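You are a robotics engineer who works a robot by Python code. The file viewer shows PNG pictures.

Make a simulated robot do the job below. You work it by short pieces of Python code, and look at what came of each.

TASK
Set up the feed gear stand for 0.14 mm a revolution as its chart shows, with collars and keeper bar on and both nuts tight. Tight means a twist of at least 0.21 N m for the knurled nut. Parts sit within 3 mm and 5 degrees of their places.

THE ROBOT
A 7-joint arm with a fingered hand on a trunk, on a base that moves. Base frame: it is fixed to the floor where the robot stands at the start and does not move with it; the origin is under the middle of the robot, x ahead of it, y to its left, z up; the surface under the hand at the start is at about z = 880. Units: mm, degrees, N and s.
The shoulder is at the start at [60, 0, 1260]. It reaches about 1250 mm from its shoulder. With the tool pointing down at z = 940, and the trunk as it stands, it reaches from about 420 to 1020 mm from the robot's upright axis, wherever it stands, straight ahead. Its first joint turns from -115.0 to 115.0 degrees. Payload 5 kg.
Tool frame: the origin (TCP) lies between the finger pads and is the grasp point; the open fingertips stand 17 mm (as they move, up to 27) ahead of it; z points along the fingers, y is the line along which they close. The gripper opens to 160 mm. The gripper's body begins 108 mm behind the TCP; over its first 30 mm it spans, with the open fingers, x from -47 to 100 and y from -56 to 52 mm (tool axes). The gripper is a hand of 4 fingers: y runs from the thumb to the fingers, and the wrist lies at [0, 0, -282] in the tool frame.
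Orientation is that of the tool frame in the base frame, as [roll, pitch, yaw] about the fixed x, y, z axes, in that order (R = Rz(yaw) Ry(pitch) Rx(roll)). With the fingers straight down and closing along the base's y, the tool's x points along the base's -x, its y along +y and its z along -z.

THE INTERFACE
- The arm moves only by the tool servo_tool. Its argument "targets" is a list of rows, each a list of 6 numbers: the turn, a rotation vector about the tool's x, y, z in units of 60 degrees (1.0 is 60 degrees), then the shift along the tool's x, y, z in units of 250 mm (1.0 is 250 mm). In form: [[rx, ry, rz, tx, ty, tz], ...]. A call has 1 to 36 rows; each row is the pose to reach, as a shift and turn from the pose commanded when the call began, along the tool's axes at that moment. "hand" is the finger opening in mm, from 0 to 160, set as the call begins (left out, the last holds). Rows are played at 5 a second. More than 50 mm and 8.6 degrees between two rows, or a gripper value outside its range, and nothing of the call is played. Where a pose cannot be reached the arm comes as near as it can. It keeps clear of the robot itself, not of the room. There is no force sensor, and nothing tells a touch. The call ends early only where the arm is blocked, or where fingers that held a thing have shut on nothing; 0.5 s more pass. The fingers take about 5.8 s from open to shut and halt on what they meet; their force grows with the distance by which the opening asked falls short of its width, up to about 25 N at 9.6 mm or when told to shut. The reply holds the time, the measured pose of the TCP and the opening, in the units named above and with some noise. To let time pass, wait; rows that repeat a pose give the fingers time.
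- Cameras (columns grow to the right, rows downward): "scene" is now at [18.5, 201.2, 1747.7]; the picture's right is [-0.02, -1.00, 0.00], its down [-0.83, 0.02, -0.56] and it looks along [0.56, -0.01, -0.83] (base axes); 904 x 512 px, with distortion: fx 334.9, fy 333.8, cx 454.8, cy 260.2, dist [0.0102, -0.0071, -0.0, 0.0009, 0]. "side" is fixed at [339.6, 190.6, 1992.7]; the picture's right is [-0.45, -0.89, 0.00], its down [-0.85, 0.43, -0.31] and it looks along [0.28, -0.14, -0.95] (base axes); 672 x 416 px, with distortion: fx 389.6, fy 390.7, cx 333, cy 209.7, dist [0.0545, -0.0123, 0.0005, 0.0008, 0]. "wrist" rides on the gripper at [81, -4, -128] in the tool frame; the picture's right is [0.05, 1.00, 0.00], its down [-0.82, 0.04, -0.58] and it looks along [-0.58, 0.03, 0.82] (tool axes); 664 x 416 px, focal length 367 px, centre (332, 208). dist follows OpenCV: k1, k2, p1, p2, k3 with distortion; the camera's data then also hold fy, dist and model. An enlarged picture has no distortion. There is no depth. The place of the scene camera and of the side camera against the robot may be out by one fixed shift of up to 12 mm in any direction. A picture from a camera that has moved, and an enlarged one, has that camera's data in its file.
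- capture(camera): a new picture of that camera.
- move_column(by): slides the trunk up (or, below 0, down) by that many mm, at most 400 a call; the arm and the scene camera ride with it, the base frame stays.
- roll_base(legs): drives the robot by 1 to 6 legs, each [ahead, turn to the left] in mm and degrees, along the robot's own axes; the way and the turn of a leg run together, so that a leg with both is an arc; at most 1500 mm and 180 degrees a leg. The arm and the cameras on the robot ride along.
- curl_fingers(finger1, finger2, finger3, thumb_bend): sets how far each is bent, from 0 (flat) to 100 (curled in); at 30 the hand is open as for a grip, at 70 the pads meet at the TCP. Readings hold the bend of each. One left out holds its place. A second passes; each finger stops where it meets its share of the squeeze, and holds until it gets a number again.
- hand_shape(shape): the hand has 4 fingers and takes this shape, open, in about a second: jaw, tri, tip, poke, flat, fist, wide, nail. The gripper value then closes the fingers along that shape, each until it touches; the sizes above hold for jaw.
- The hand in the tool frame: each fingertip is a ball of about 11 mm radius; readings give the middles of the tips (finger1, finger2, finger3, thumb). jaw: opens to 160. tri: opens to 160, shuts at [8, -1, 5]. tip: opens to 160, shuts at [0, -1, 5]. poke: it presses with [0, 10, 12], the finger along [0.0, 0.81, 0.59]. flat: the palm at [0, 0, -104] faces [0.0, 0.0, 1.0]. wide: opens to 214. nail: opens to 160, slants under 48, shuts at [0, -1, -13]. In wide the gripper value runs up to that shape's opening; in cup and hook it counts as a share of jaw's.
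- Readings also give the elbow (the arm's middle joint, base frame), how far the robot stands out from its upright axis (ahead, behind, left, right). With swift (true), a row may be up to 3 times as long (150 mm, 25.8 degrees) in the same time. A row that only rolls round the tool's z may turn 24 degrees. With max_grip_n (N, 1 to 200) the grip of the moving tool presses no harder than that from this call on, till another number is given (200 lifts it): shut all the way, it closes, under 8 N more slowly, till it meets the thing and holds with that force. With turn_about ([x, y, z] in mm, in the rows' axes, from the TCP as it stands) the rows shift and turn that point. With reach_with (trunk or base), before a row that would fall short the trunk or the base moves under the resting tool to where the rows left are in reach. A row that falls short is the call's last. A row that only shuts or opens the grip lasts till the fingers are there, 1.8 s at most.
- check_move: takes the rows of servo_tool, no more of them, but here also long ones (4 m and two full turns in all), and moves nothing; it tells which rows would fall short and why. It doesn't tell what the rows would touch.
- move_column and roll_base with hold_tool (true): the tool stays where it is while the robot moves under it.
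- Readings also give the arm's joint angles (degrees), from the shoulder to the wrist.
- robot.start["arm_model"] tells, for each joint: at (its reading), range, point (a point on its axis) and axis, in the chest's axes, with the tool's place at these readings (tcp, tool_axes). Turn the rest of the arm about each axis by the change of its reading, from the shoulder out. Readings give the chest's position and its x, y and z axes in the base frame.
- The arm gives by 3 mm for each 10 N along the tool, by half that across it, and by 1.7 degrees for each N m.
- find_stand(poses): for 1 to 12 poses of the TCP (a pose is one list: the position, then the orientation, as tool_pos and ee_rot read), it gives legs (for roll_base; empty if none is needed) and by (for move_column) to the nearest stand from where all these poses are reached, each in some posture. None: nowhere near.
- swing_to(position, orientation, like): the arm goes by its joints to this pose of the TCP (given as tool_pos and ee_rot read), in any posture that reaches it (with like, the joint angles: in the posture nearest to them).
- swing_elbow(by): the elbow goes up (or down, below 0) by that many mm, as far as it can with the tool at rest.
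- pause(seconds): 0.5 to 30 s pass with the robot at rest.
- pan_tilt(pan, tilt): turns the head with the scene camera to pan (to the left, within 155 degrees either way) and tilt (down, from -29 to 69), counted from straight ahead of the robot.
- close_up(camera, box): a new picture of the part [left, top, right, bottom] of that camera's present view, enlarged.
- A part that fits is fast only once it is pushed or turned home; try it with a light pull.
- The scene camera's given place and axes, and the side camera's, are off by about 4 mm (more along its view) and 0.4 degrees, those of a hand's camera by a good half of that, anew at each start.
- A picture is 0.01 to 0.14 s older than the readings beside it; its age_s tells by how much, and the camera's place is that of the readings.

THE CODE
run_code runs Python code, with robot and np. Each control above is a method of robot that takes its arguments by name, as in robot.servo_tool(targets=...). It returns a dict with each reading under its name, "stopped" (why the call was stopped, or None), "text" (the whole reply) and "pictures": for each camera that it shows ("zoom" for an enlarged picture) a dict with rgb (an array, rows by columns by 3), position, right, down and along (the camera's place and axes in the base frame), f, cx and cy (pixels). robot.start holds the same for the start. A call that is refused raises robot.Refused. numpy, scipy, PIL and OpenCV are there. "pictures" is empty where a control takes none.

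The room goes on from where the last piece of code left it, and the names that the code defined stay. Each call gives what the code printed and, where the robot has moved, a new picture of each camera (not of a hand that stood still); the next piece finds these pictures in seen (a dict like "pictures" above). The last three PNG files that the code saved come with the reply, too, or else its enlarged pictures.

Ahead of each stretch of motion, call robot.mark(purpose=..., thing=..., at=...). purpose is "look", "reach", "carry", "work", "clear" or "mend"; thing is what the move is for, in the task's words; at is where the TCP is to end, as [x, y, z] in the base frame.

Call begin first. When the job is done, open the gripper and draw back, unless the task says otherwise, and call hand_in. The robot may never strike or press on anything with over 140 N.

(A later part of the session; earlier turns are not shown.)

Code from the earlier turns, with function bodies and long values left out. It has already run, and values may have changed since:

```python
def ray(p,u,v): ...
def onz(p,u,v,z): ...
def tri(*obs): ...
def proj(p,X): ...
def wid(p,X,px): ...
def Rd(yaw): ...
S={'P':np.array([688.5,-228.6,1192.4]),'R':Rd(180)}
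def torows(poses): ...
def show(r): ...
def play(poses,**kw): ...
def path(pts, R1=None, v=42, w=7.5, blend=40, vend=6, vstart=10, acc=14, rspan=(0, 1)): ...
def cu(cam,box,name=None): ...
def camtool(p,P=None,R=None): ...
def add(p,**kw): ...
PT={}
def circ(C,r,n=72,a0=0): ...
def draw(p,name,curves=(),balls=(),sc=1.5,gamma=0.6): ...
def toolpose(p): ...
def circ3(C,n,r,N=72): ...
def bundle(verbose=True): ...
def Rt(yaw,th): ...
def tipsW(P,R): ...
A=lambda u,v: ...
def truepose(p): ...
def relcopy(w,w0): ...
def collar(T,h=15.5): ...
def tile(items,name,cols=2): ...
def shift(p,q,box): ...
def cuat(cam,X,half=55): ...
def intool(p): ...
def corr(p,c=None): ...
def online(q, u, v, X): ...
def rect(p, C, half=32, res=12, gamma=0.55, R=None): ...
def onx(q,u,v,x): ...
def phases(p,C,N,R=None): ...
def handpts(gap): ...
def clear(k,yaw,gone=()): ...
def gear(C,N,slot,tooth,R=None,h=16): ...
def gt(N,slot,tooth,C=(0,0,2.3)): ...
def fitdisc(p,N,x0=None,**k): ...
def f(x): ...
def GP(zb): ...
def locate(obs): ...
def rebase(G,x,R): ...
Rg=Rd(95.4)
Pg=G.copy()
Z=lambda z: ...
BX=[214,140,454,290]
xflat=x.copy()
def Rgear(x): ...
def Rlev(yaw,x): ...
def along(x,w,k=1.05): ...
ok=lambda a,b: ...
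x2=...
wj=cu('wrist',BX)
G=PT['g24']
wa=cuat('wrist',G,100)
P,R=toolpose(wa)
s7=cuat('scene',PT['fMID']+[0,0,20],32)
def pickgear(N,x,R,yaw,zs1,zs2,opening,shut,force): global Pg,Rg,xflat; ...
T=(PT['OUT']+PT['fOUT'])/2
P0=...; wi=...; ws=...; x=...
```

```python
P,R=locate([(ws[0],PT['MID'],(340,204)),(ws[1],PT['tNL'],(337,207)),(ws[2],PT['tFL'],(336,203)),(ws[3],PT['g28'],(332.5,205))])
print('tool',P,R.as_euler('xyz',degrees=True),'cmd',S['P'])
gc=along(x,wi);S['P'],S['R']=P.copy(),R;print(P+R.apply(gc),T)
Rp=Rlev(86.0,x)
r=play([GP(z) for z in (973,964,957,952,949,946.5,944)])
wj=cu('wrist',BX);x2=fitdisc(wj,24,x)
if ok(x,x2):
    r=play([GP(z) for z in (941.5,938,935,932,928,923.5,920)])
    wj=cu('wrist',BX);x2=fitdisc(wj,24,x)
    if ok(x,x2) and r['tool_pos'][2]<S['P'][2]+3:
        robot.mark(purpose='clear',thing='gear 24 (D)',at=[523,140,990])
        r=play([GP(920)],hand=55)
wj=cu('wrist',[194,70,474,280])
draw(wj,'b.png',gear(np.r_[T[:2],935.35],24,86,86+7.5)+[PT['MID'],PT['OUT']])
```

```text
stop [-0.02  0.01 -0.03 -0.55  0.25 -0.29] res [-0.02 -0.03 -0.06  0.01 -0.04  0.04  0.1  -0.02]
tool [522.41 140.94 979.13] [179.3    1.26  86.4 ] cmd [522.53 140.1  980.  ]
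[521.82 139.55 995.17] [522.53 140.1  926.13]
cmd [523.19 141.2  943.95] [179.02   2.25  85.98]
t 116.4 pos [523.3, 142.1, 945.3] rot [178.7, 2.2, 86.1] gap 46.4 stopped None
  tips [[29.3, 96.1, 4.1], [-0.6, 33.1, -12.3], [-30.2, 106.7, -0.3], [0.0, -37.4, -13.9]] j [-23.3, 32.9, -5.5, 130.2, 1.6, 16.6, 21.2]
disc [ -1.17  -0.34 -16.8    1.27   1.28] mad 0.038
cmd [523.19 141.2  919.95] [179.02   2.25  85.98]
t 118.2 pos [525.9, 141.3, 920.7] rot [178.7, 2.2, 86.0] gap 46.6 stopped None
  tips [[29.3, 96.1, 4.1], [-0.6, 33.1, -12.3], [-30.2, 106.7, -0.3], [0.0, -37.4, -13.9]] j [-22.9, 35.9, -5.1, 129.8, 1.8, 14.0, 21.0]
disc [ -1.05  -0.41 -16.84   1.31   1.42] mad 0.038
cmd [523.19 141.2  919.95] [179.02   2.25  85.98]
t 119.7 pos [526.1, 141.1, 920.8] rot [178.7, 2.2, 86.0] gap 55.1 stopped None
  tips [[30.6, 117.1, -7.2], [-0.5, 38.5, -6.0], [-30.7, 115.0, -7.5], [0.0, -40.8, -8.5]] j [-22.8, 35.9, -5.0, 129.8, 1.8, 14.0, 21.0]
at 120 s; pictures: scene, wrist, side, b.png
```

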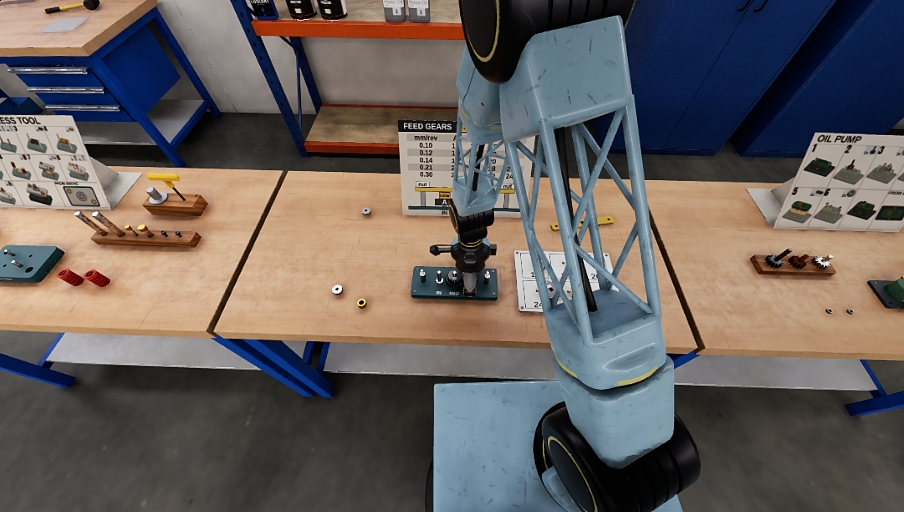

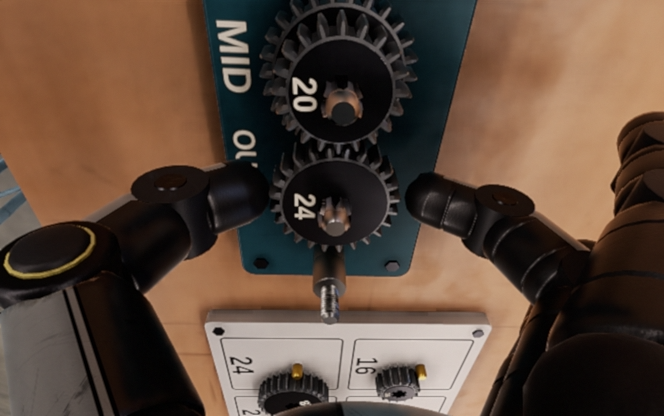

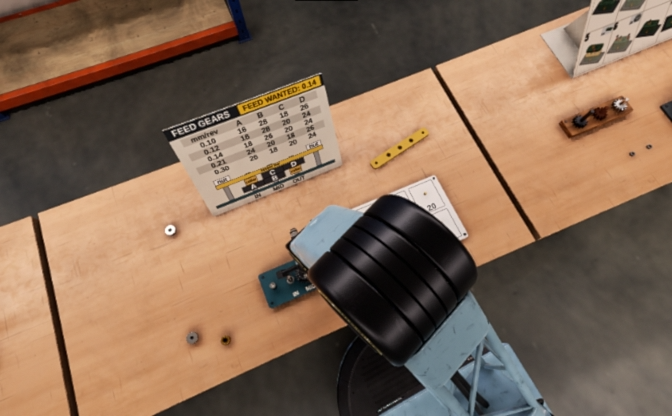

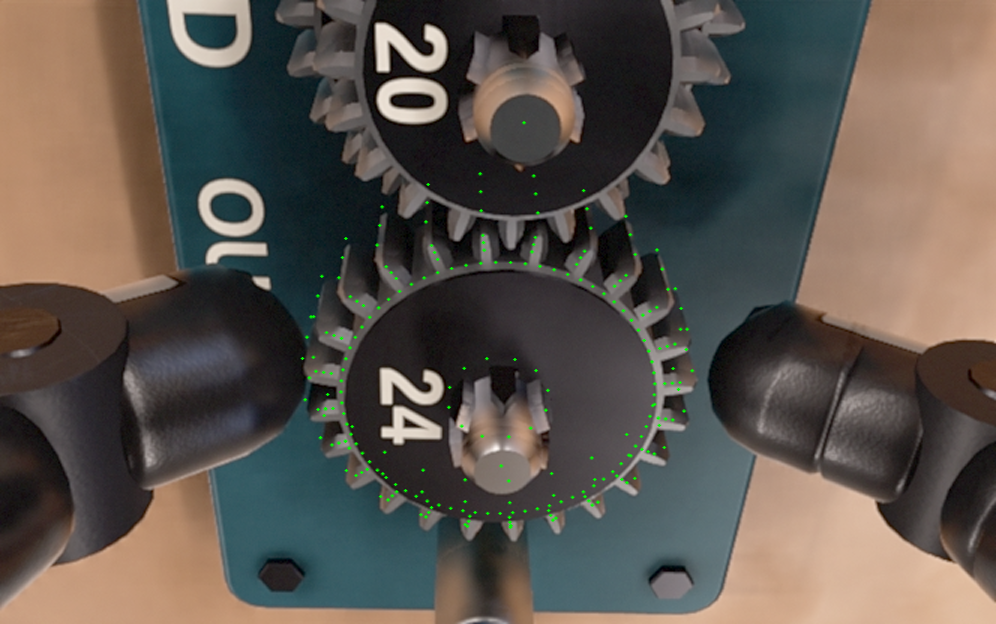

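```python
P0=S['P']+S['R'].apply([0,-1,0]);G=PT['g18']
robot.mark(purpose='reach',thing='gear 18 (A)',at=[465,-168,891])
ps=path([P0+[0,0,3],P0+[0,0,68],[G[0],G[1]+25,980],[G[0],G[1],921]],Rd(61.3),blend=32,vstart=4,rspan=(0.15,0.85))
r=play(ps)
wa=cuat('wrist',G,100)
P,R=toolpose(wa);x=fitdisc(wa,18,np.r_[R.inv().apply(G-P),0,0]);print(R.inv().apply(G-P),R.as_euler('xyz',degrees=True))
draw(intool(wa),'a.png',gt(18,20,20,x[:3]))
s7=cuat('scene',PT['fMID']+[0,0,20],35);draw(s7,'b.png',gear(np.r_[T[:2],935.35],24,86,86+7.5)+gear(np.r_[PT['MID'][:2],919.35],26,87.6,87.6-6.92),sc=1.3)
```

```text
cmd [ 464.79 -167.55  921.  ] [180.    0.   61.3]
t 122.8 pos [464.5, -167.6, 922.5] rot [179.7, -0.1, 61.2] gap 55.4 stopped None
  tips [[30.6, 123.6, -14.9], [-0.5, 38.5, -6.0], [-30.1, 120.4, -11.9], [0.0, -40.9, -9.0]] j [20.4, 33.6, -2.3, 136.2, 8.0, 9.9, -1.4]
disc [ 0.46 -0.03 14.36 -0.2  -1.71] mad 0.049
[ 0.59  0.05 15.94] [179.71  -0.07  61.07]
at 123 s; pictures: scene, wrist, side, a.png, b.png
```

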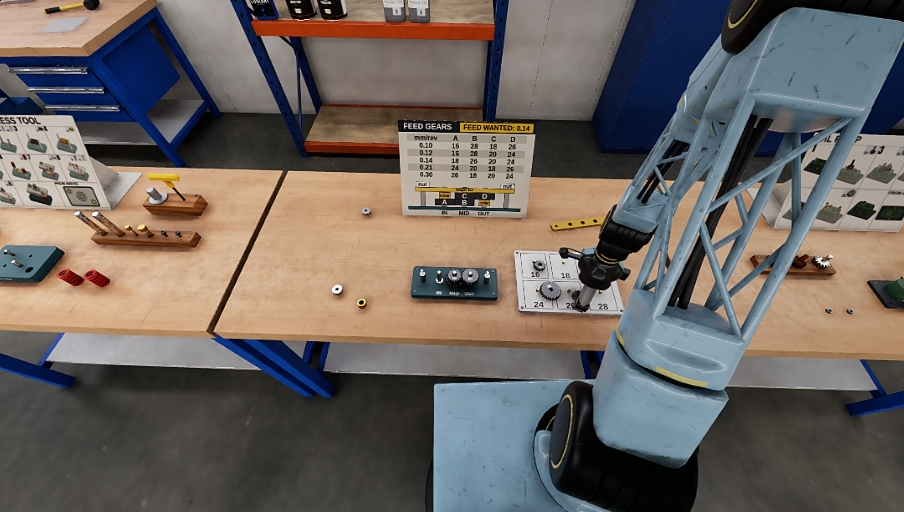

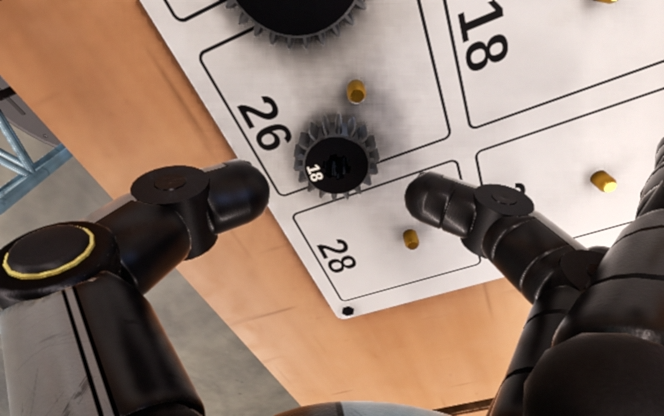

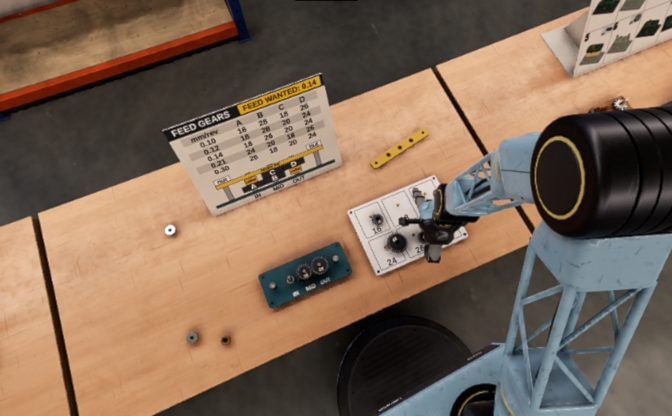

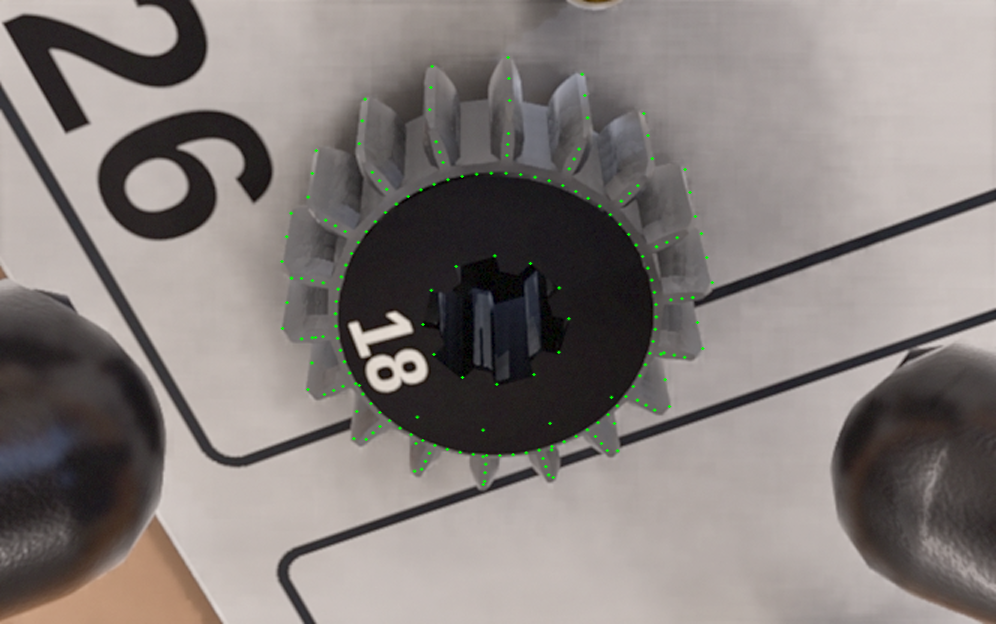

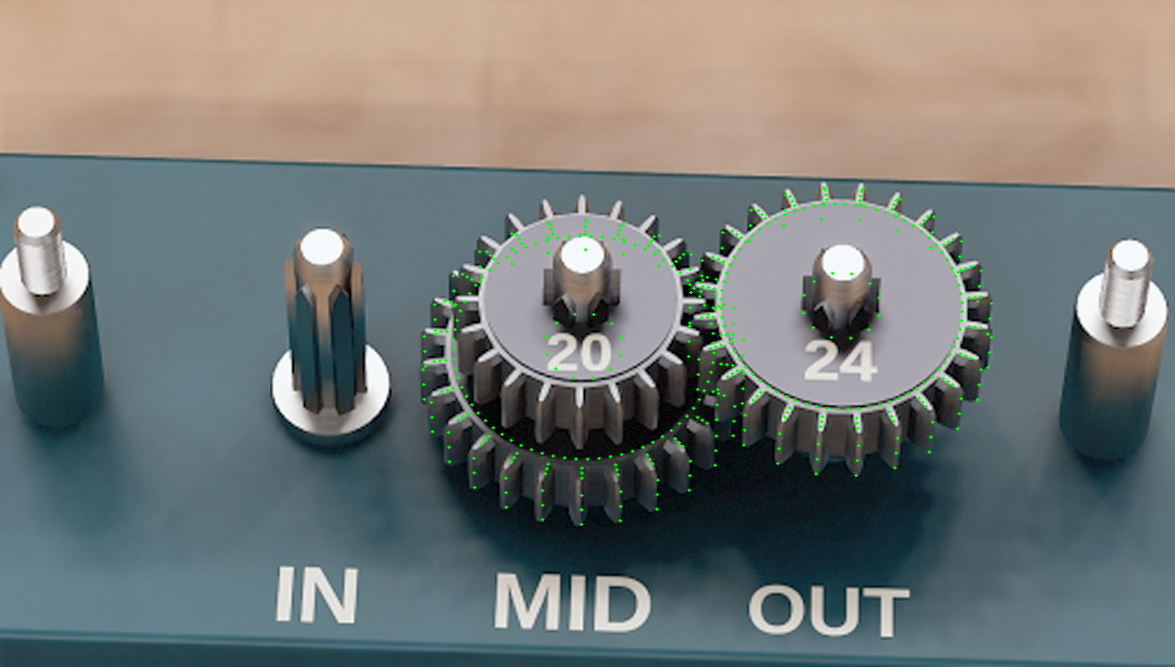

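```python
T=(PT['IN']+PT['fIN'])/2;S['thing']='gear 18 (A)';S['at']=[528,228,904]
x[0]-=0.8
x=pickgear(18,x,R,61.2,(915,906,899,894,891.5,890.5),(890.5,890,889,888.5,888,888),44,24,6)
if x is not None:
    P0=S['P'].copy()
    r=play(path([P0+[0,0,65],[T[0]-15,T[1]-200,992],[T[0],T[1],982]],Rlev(65.8,x),v=38,acc=8,blend=40,vstart=7,rspan=(0.1,0.9)))
    wi=cu('wrist',BX);x=fitdisc(wi,18,x)
    ks=['IN','fIN','postL','postR','boltFR','boltNR','boltFL','boltNL','MID','OUT','tNL','tFL']
    ws=[cuat('wrist',PT['postL'],55),cuat('wrist',PT['boltNL'],55),cuat('wrist',PT['postR'],55),cuat('wrist',PT['OUT'],55)]
    draw(intool(wi),'b.png',gear(x[:3],18,20,20,R=Rgear(x)*Rd(0)))
    tile([(w,[PT[k] for k in ks],()) for w in ws],'a.png')
```

```text
cmd [ 464.79 -167.55  890.5 ] [180.    0.   61.2]
t 124.2 pos [465.2, -167.8, 891.1] rot [-179.9, 0.1, 61.2] gap 42.9 stopped None
  tips [[29.4, 121.7, -12.9], [0.2, 31.0, -12.1], [-30.1, 122.7, -14.3], [-0.2, -35.3, -14.0]] j [20.8, 38.0, -1.8, 135.3, 8.2, 6.8, -1.5]
disc [  1.38   0.09 -17.61  -0.09  -1.6 ] mad 0.039
cmd [ 464.79 -167.55  888.  ] [180.    0.   61.2]
t 126.2 pos [466.7, -168.7, 890.9] rot [178.4, 0.2, 61.2] gap 35.3 stopped None
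  tips [[30.4, 115.2, -6.2], [-0.2, 28.1, -12.1], [-30.0, 113.5, -6.4], [-0.3, -30.7, -14.8]] j [20.9, 37.9, -1.6, 136.0, 8.2, 4.6, -1.6]
disc [  0.95   0.26 -17.61   0.29  -2.3 ] mad 0.041
cmd [ 464.79 -167.55  898.  ] [180.    0.   61.2]
t 127.2 pos [466.6, -167.0, 898.9] rot [179.4, 0.2, 61.2] gap 35.2 stopped None
  tips [[29.9, 109.4, -1.9], [-0.2, 28.1, -12.1], [-30.5, 105.9, -0.6], [-0.3, -30.7, -14.8]] j [20.3, 37.0, -2.1, 135.6, 8.2, 7.0, -1.3]
disc [  1.     0.25 -17.35   0.18  -4.49] mad 0.045
cmd [527.95 228.03 982.  ] [-179.9   -2.2   65.8]
t 131.0 pos [527.5, 229.3, 982.4] rot [-179.9, -2.2, 65.9] gap 35.2 stopped None
  tips [[30.0, 107.8, -2.0], [-0.2, 28.1, -12.1], [-30.5, 95.1, 4.4], [-0.3, -30.7, -14.8]] j [-30.5, 30.3, -6.0, 126.3, 11.8, 22.4, 38.4]
disc [  1.01   0.24 -17.31   0.06  -4.75] mad 0.053
at 131 s; pictures: scene, wrist, side, b.png, a.png
```

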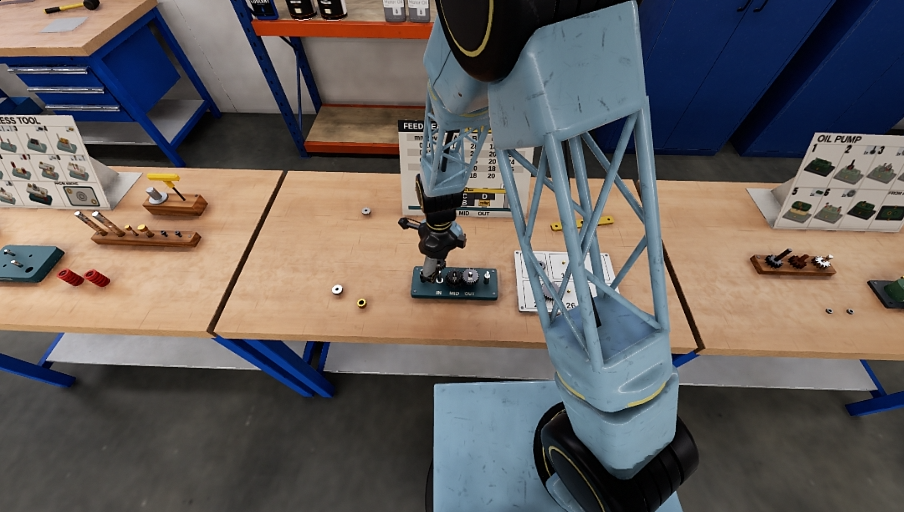

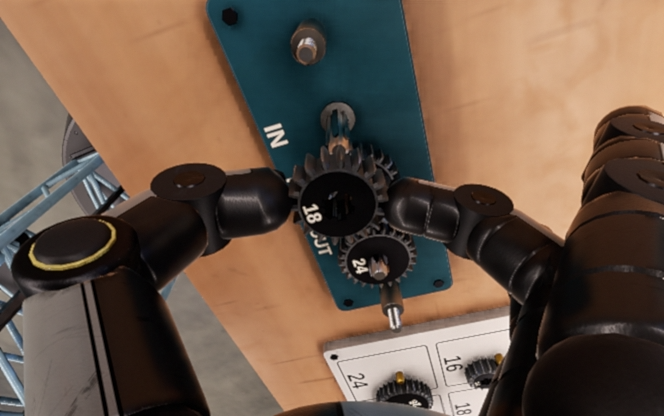

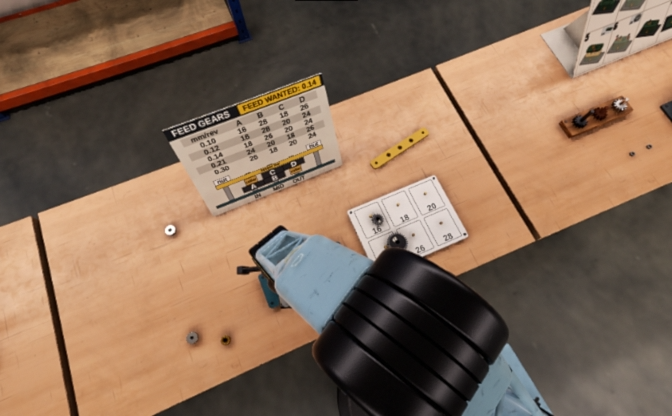

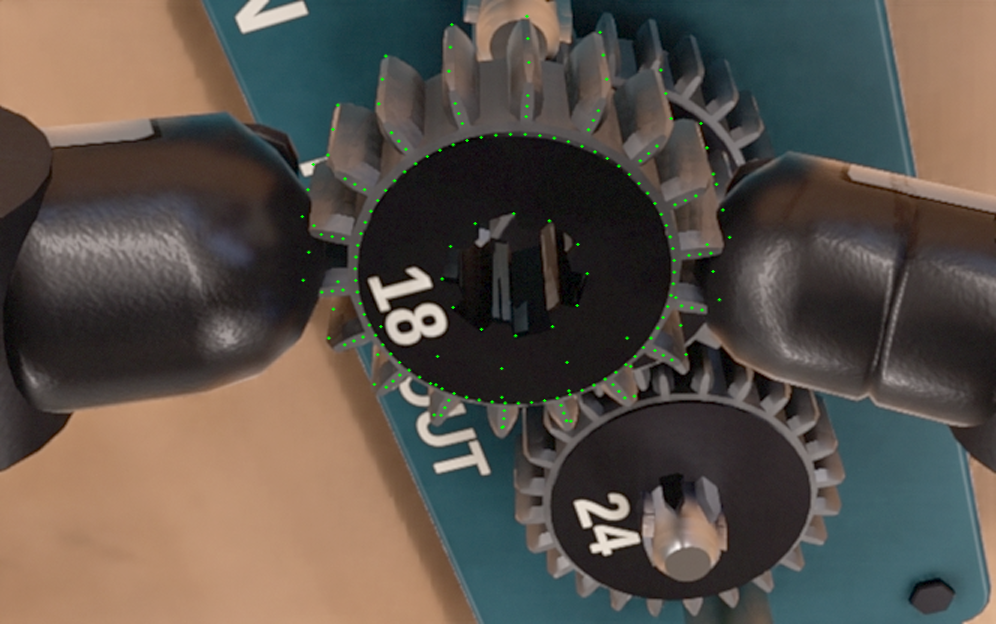

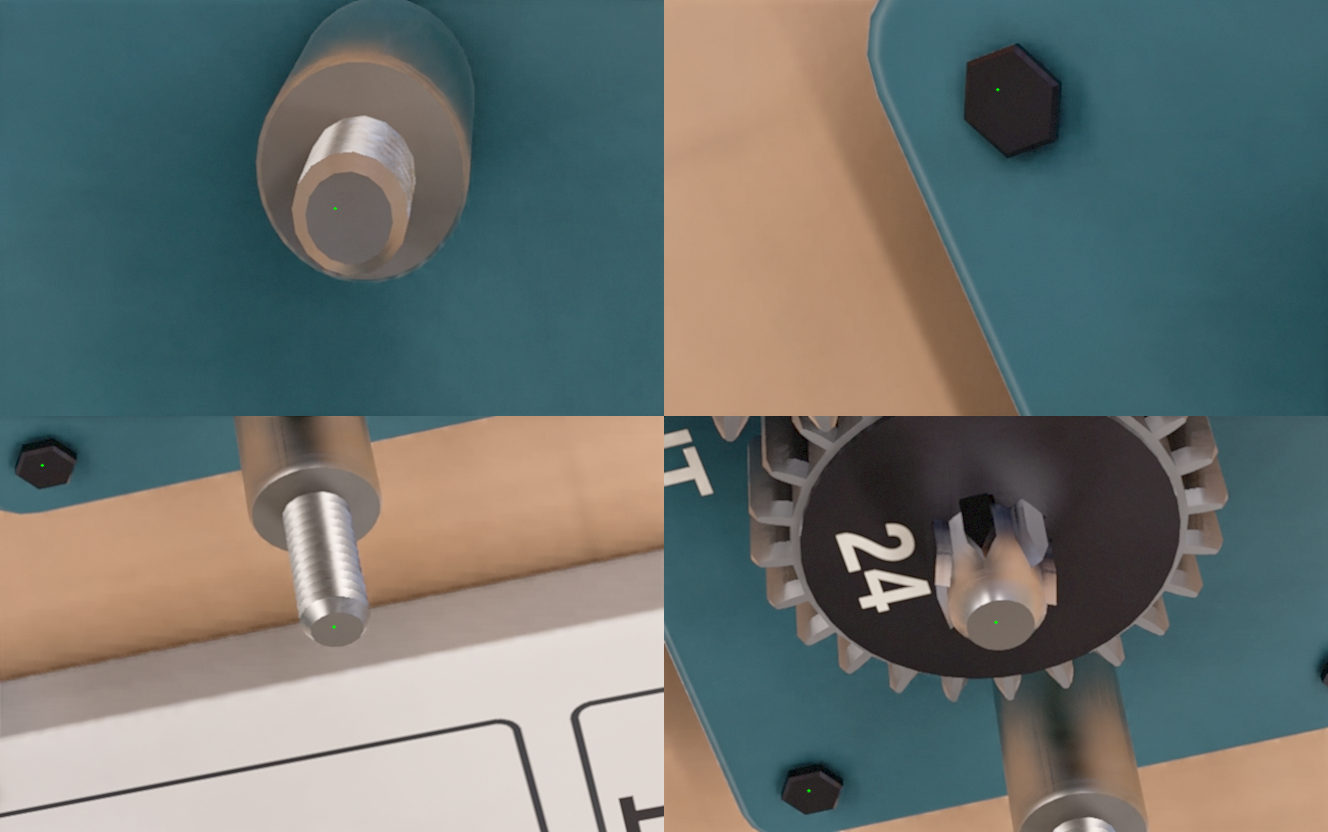

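```python
add(ws[0],postL=(349,217));add(ws[1],boltNL=(345,102));add(ws[2],postR=(337,213),boltNR=(46,51));add(ws[3],OUT=(336.5,209))
import io,contextlib
def quiet(f,*a):
    with contextlib.redirect_stdout(io.StringIO()) as s: f(*a)
    print('\n'.join(l for l in s.getvalue().split('\n') if not l.startswith('stop')))
quiet(bundle,['postL','postR','IN','fIN','col1','nut1','nut2'])
P,R=truepose(wi);print('tool',P,R.as_euler('xyz',degrees=True),'cmd',S['P'])
T=(PT['IN']+PT['fIN'])/2;xflat[3:]=[-0.1,-1.7]
gc=along(x,wi,1.2);S['P'],S['R']=P.copy(),R;print(P+R.apply(gc),T)
Rp=Rlev(65.9,x)
r=play([GP(z) for z in (974,965,957,952,949,946.5,944)])
wj=cu('wrist',BX);x2=fitdisc(wj,18,x)
if ok(x,x2):
    r=play([GP(z) for z in (941.5,937,930,923,919,916,912,907.5,904)])
    wj=cu('wrist',BX);x2=fitdisc(wj,18,x)
    if ok(x,x2) and r['tool_pos'][2]<S['P'][2]+3:
        robot.mark(purpose='clear',thing='gear 18 (A)',at=[528,228,985])
        r=play([GP(904)],hand=46)
wj=cu('wrist',[194,130,474,340])
draw(wj,'b.png',gear(np.r_[T[:2],919.35],18,85.9,85.9)+[PT['MID'],PT['IN']])
```

```text
cost 51.13828102152526 208
scene [ 0.48  0.32  0.1   0.13 -1.68  4.96] [0.08 0.08 0.07 1.53 1.54 1.34]
side [-0.08  0.05 -0.14 -2.16 -2.54 -2.64] [0.09 0.1  0.08 2.1  1.96 1.37]
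wrist [-0.23 -0.06 -0.1  -2.61  1.74 -2.55] [0.06 0.08 0.07 0.38 0.37 0.65]
IN [528.04 227.77 948.88] [0.64 0.57 0.69]
col1 [464.87 449.16 895.85] [0.92 0.87 0.74]
fIN [528.01 227.96 903.36] [0.64 0.6  0.74]
nut1 [510.57 524.89 895.5 ] [1.03 0.97 1.18]
nut2 [817.71 478.12 895.5 ] [1.16 0.89 1.18]
postL [531.09 275.89 954.02] [0.68 0.63 0.68]
postR [519.78  92.28 954.02] [0.52 0.55 0.67]
  res side IN [-0.73 -0.19]
  res side tNL [ 0.58 -0.12]

tool [526.86 228.4  982.14] [-179.93   -2.06   65.98] cmd [527.95 228.03 982.  ]
[527.04 228.03 998.47] [528.03 227.87 926.12]
cmd [528.02 228.47 943.68] [179.84  -3.05  65.9 ]
t 132.8 pos [527.8, 227.6, 943.6] rot [-180.0, -3.2, 66.1] gap 35.2 stopped None
  tips [[30.0, 107.8, -2.0], [-0.2, 28.1, -12.1], [-30.5, 95.1, 4.4], [-0.3, -30.7, -14.8]] j [-27.6, 34.4, -3.3, 126.7, 13.5, 17.0, 36.0]
disc [  0.79   0.22 -17.6    0.86   1.02] mad 0.04
at 133 s; pictures: scene, wrist, side, b.png
```

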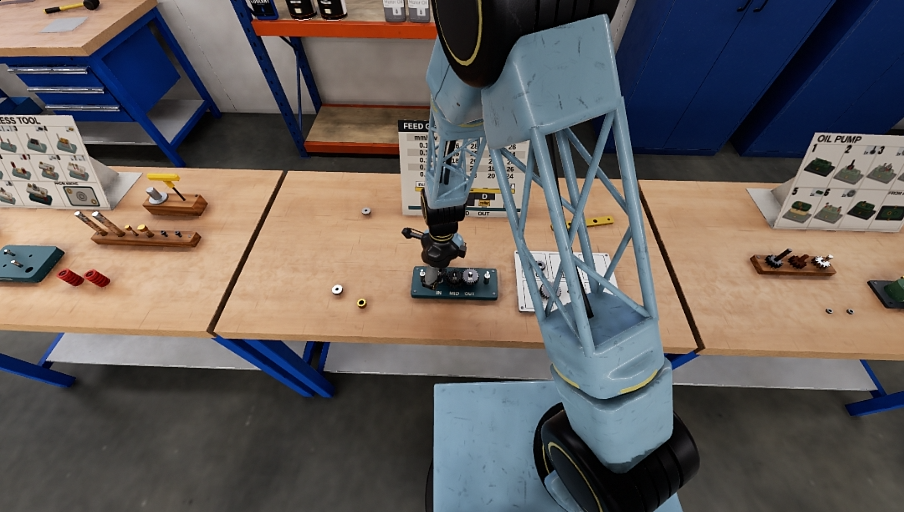

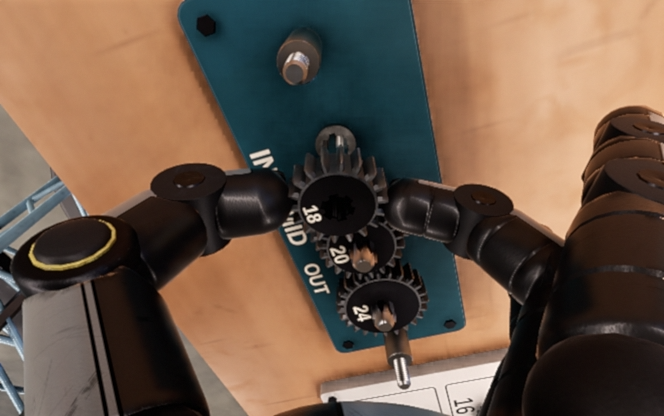

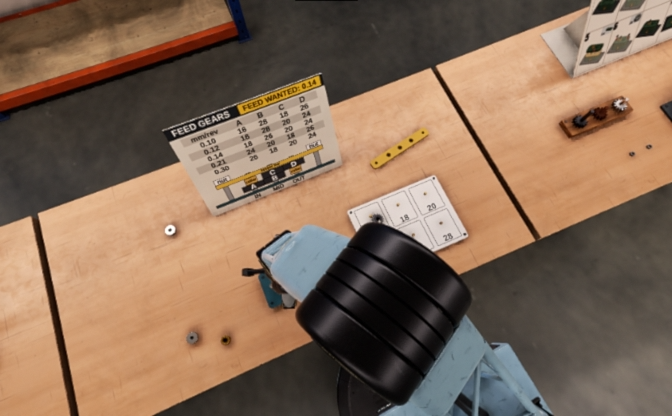

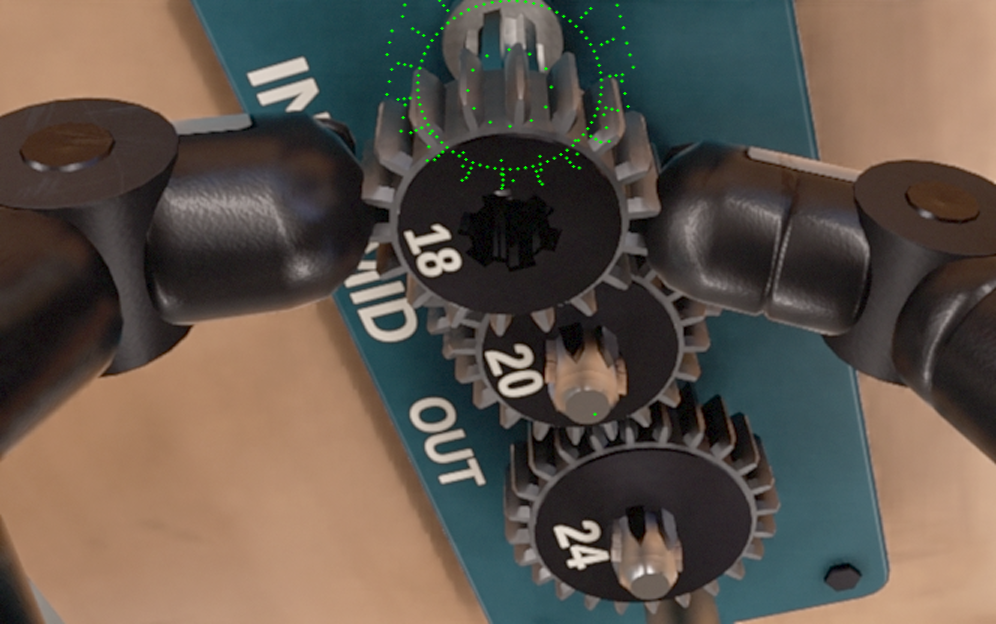

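```python
ws=[cuat('wrist',PT['postL'],55),cuat('wrist',PT['boltNL'],55),cuat('wrist',PT['MID'],55),cuat('wrist',PT['OUT'],55)]
tile([(w,[PT[k] for k in ks],()) for w in ws],'a.png')
s7=cuat('scene',PT['IN'],32);draw(s7,'b.png',gear(np.r_[T[:2],960],18,85.9,85.9)+[PT['MID']],sc=1.2)
```

```text
at 133 s; pictures: a.png, b.png
```

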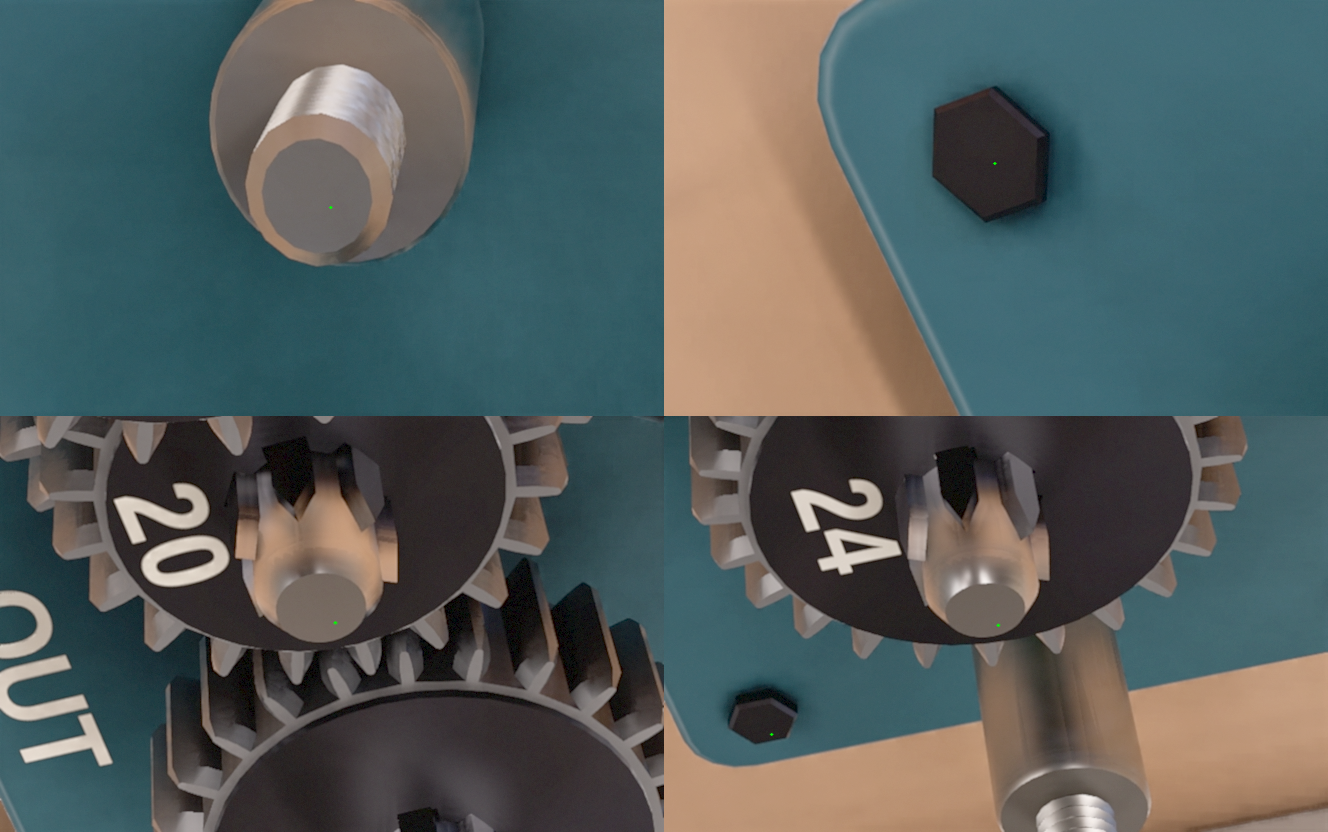

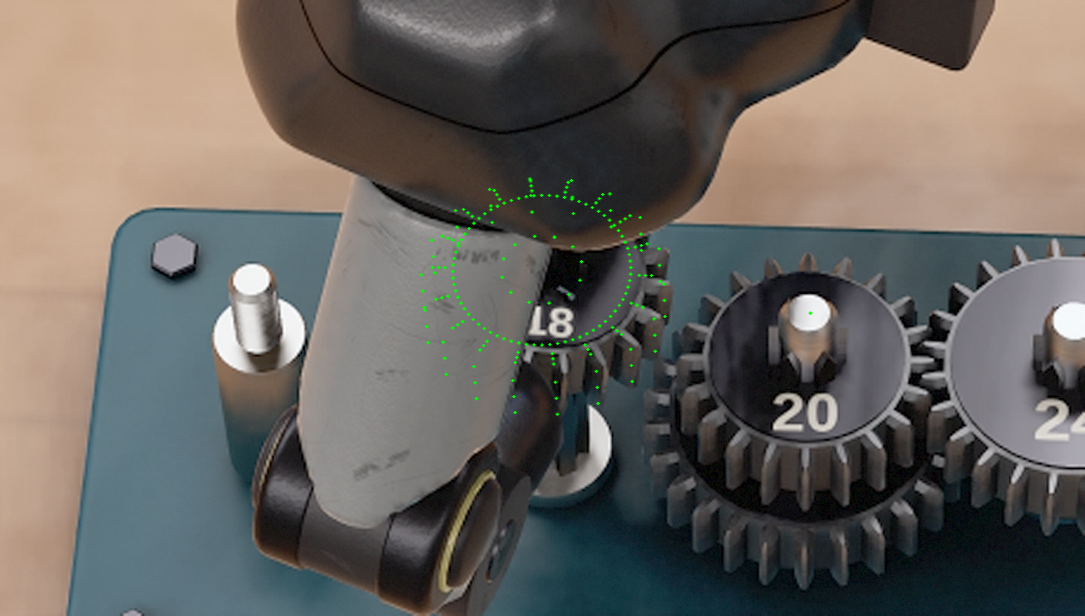

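```python
P,R=locate([(ws[0],PT['postL'],(317,196)),(ws[1],PT['boltNL'],(321,154)),(ws[2],PT['MID'],(321,191)),(ws[3],PT['OUT'],(321,194.5)),(ws[3],PT['boltNR'],(98.5,304))])
print('tool',P,R.as_euler('xyz',degrees=True),'cmd',S['P'])
gc=along(x2,wj,1.2);print(P+R.apply(gc),T)
S['P'],S['R']=P.copy(),R
if np.linalg.norm((P+R.apply(gc)-T)[:2])<3:
    r=play([GP(z) for z in (944,942.5,940,936,930)])
    wj=cu('wrist',BX);x3=fitdisc(wj,18,x)
    if abs(x3[2]-x[2])<1.2:
        r=play([GP(z) for z in (924,919,916,912,907.5,904)])
        wj=cu('wrist',BX);x3=fitdisc(wj,18,x)
        if abs(x3[2]-x[2])<1.2 and r['tool_pos'][2]<S['P'][2]+3:
            robot.mark(purpose='clear',thing='gear 18 (A)',at=[528,228,985])
            r=play([GP(904)],hand=46)
wj=cu('wrist',[194,130,474,340])
draw(wj,'b.png',gear(np.r_[T[:2],919.35],18,85.9,85.9)+[PT['MID'],PT['IN']])
```

```text
stop [-0.09  0.03 -0.02  0.83  0.75 -0.92] res [-0.08 -0.03  0.04  0.01  0.05  0.03  0.01 -0.13 -0.    0.14]
tool [527.78 226.8  943.78] [179.94  -3.18  66.05] cmd [528.02 228.47 943.68]
[527.68 225.94 960.38] [528.03 227.87 926.12]
cmd [528.15 228.68 929.39] [179.84  -3.05  65.9 ]
t 134.0 pos [528.8, 230.1, 928.5] rot [-180.0, -3.1, 65.6] gap 35.1 stopped None
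  tips [[30.0, 107.8, -2.0], [-0.2, 28.1, -12.1], [-30.5, 95.1, 4.4], [-0.3, -30.7, -14.8]] j [-27.5, 36.2, -2.9, 126.3, 14.0, 15.6, 36.2]
disc [  0.89   0.33 -17.35   0.2   -5.76] mad 0.035
cmd [528.15 228.68 903.39] [179.84  -3.05  65.9 ]
t 135.5 pos [528.3, 230.7, 902.9] rot [-180.0, -3.1, 65.6] gap 35.3 stopped None
  tips [[30.0, 107.8, -2.0], [-0.2, 28.1, -12.1], [-30.5, 95.1, 4.4], [-0.3, -30.7, -14.8]] j [-26.6, 39.2, -1.8, 125.9, 14.4, 13.0, 35.6]
disc [ -0.8    0.95 -14.2   -6.4   -1.19] mad 0.167
at 136 s; pictures: scene, wrist, side, b.png
```

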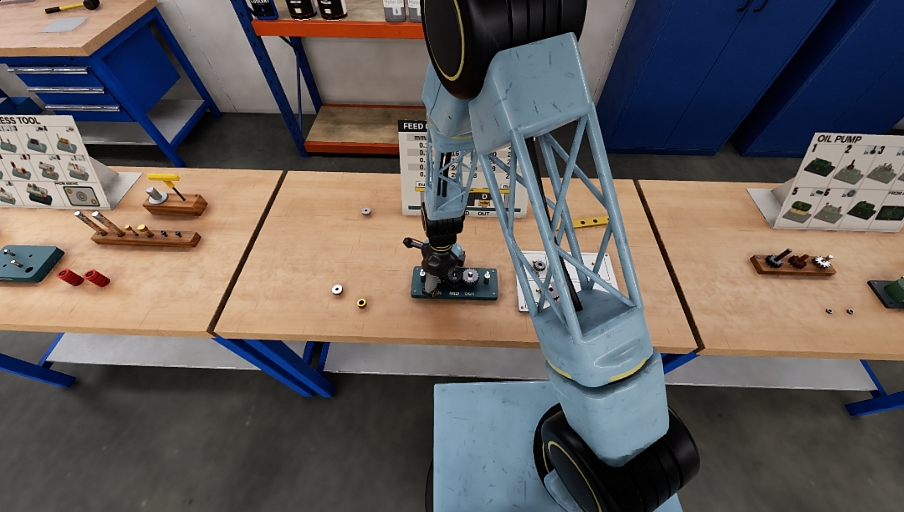

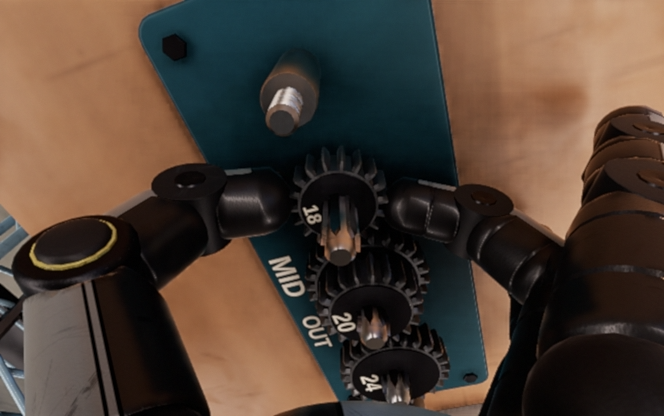

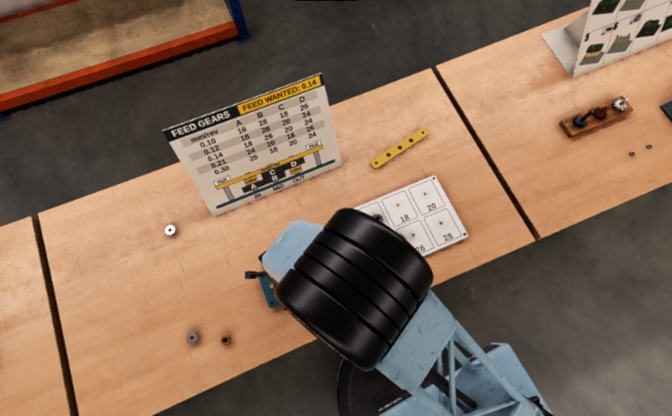

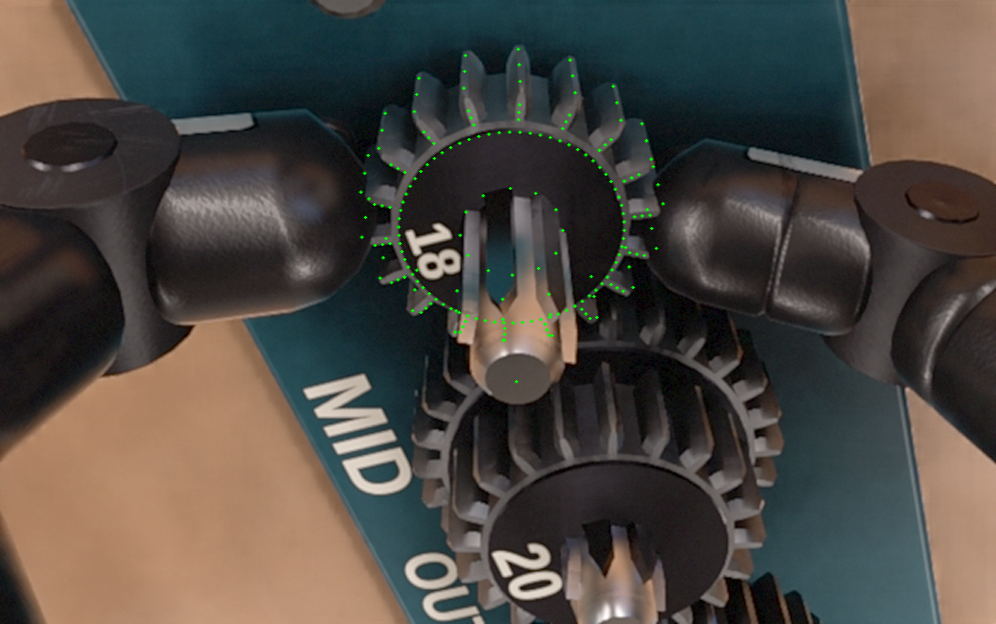

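```python
robot.mark(purpose='clear',thing='gear 18 (A)',at=[528,228,985])
r=play([GP(904)],hand=46)
P0=S['P'].copy();G=PT['col1']
robot.mark(purpose='reach',thing='collar',at=[465,449,878])
r=play(path([P0+[0,0,88],[G[0],G[1]-25,975],[G[0],G[1],905]],Rd(86.5),blend=30,vstart=6,rspan=(0.22,0.85)))
wa=cuat('wrist',G,55)
P,R=toolpose(wa);print(R.inv().apply(G-P),R.as_euler('xyz',degrees=True))
draw(wa,'a.png',collar(G,16))
s7=cuat('scene',PT['fMID']+[0,0,20],35);draw(s7,'b.png',gear(np.r_[T[:2],919.35],18,85.9,85.9),sc=1.3)
wn=cuat('wrist',PT['nut1'],70);draw(wn,'c.png',[PT['nut1']])
```

```text
cmd [528.15 228.68 903.39] [179.84  -3.05  65.9 ]
t 137.0 pos [528.4, 231.1, 902.8] rot [179.9, -3.2, 65.6] gap 47.3 stopped None
  tips [[29.6, 116.4, -7.8], [-0.1, 33.7, -12.3], [-29.7, 119.6, -11.3], [0.6, -36.0, -13.0]] j [-26.6, 39.2, -1.8, 125.9, 14.4, 12.9, 35.6]
cmd [464.87 449.16 905.  ] [180.    0.   86.5]
t 139.9 pos [465.0, 451.3, 902.5] rot [179.9, 0.2, 86.4] gap 47.3 stopped None
  tips [[29.7, 124.0, -15.2], [-0.1, 33.7, -12.3], [-30.1, 125.3, -14.5], [0.6, -36.0, -13.0]] j [-51.5, 44.1, -4.2, 111.7, 6.6, 24.4, 46.1]
[-1.22 -0.28  7.54] [179.86   0.2   86.35]
at 140 s; pictures: scene, wrist, side, a.png, b.png, c.png
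```

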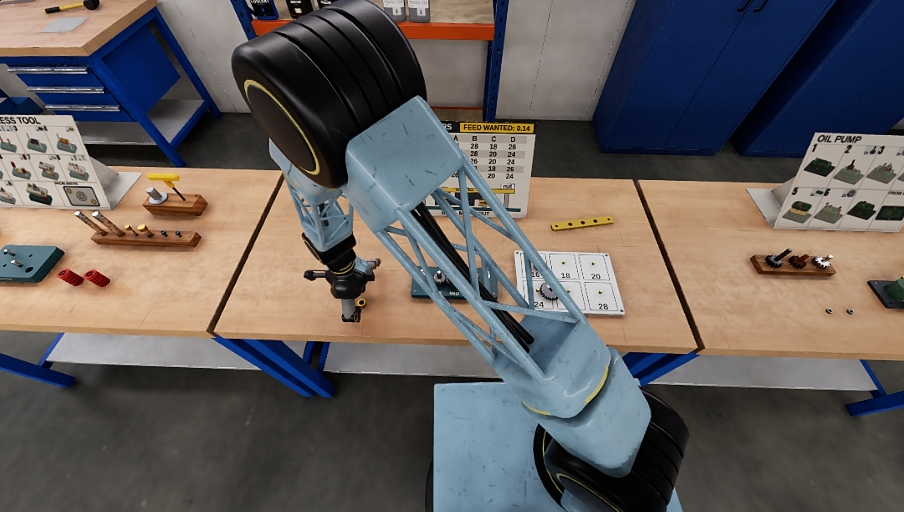

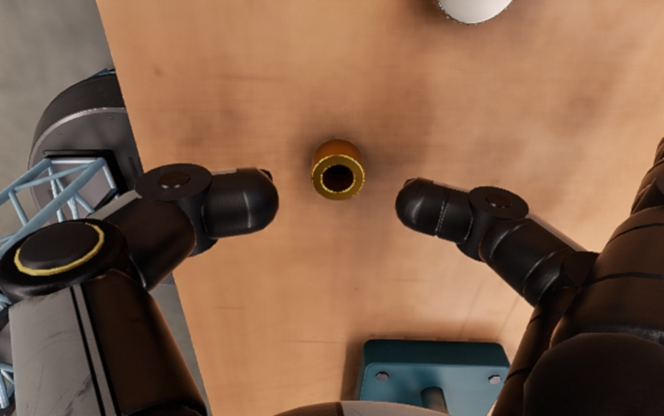

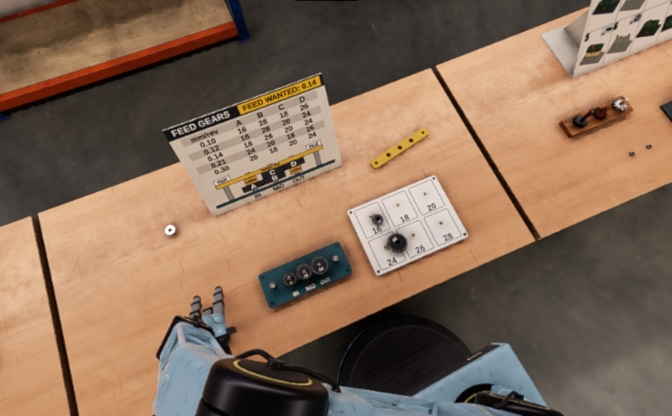

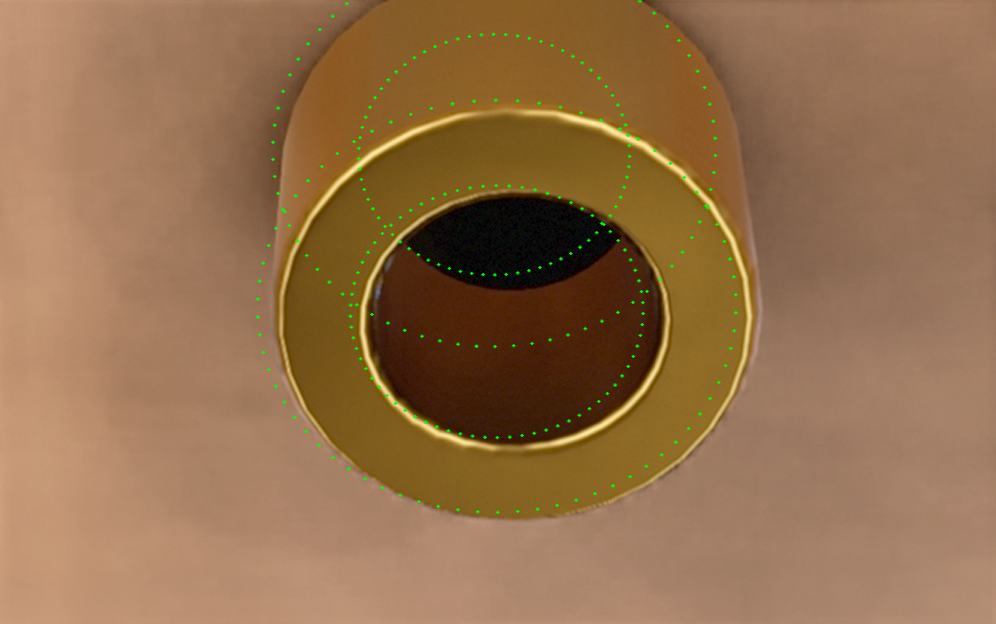

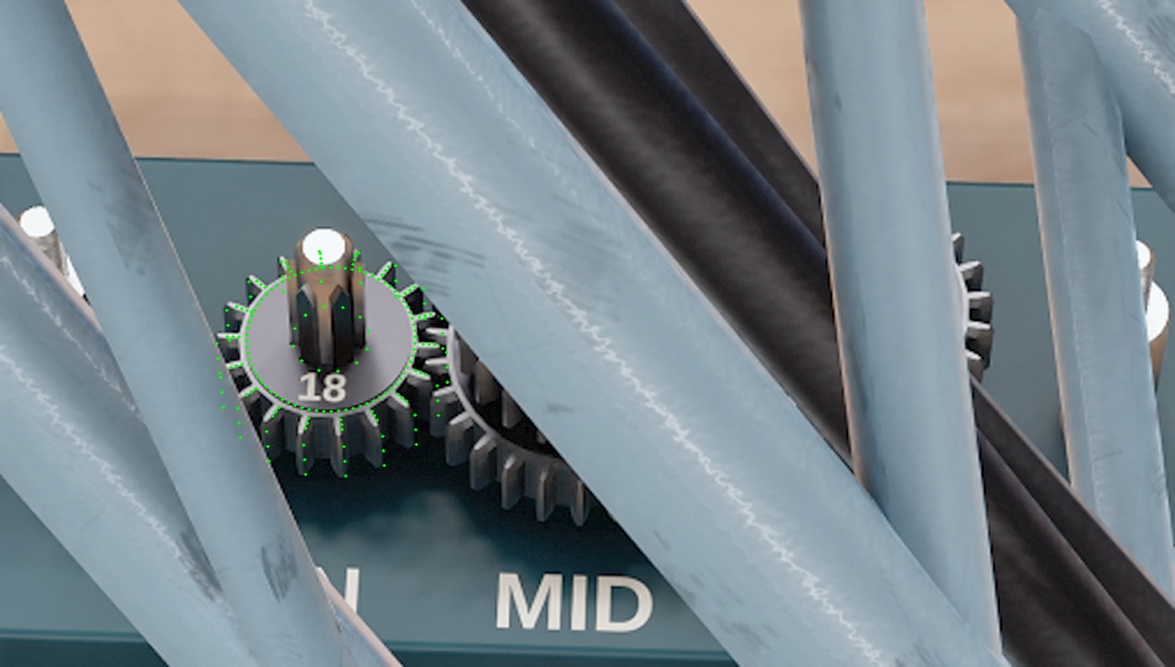

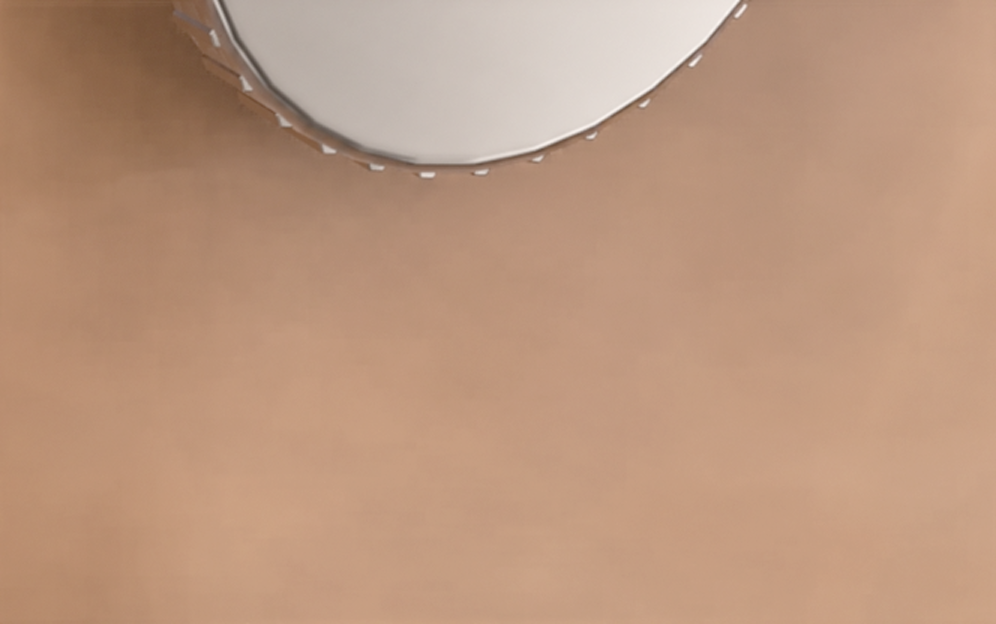

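```python
def bysize(p,u,v,wpx,dia):
    q=intool(p);o,d=ray(q,u,v);return o+d*(dia*q['f']/wpx)/(d@q['along'])
c=bysize(wa,516/1.5,323/1.5,324,23.6);print(c,onz(intool(wa),516/1.5,323/1.5,7.3))
c=onz(intool(wa),516/1.5,323/1.5,7.3)
rebase(G,c,R);Rg=Rd(86.5);Pg=G.copy()
r=play([Z(z) for z in (898,892,886,882,880)],hand=32)
BC=[269,165,409,253]
wa=cu('wrist',BC)
def colt(c): return [circ(c,11.8),circ(c+[0,0,16],11.8),circ(c,7.4),circ(c+[0,0,16],7.1)]
bl=[(np.array(t),rr) for t,rr in zip(S['r']['fingertips'],[11,11,11,13])]
draw(intool(wa),'a.png',colt(np.array([0,0,-15.9])),bl)
```

```text
[-1.57  0.7   7.4 ] [-1.5   0.69  7.3 ]
cmd [464.87 449.16 880.  ] [180.    0.   86.5]
t 141.4 pos [465.2, 448.9, 880.1] rot [179.9, 0.2, 86.4] gap 31.9 stopped None
  tips [[29.6, 125.5, -15.6], [-0.1, 25.9, -11.6], [-30.1, 125.3, -14.5], [-0.3, -28.9, -14.2]] j [-51.0, 46.4, -3.8, 111.4, 6.7, 22.4, 45.8]
at 141 s; pictures: scene, wrist, side, a.png
```

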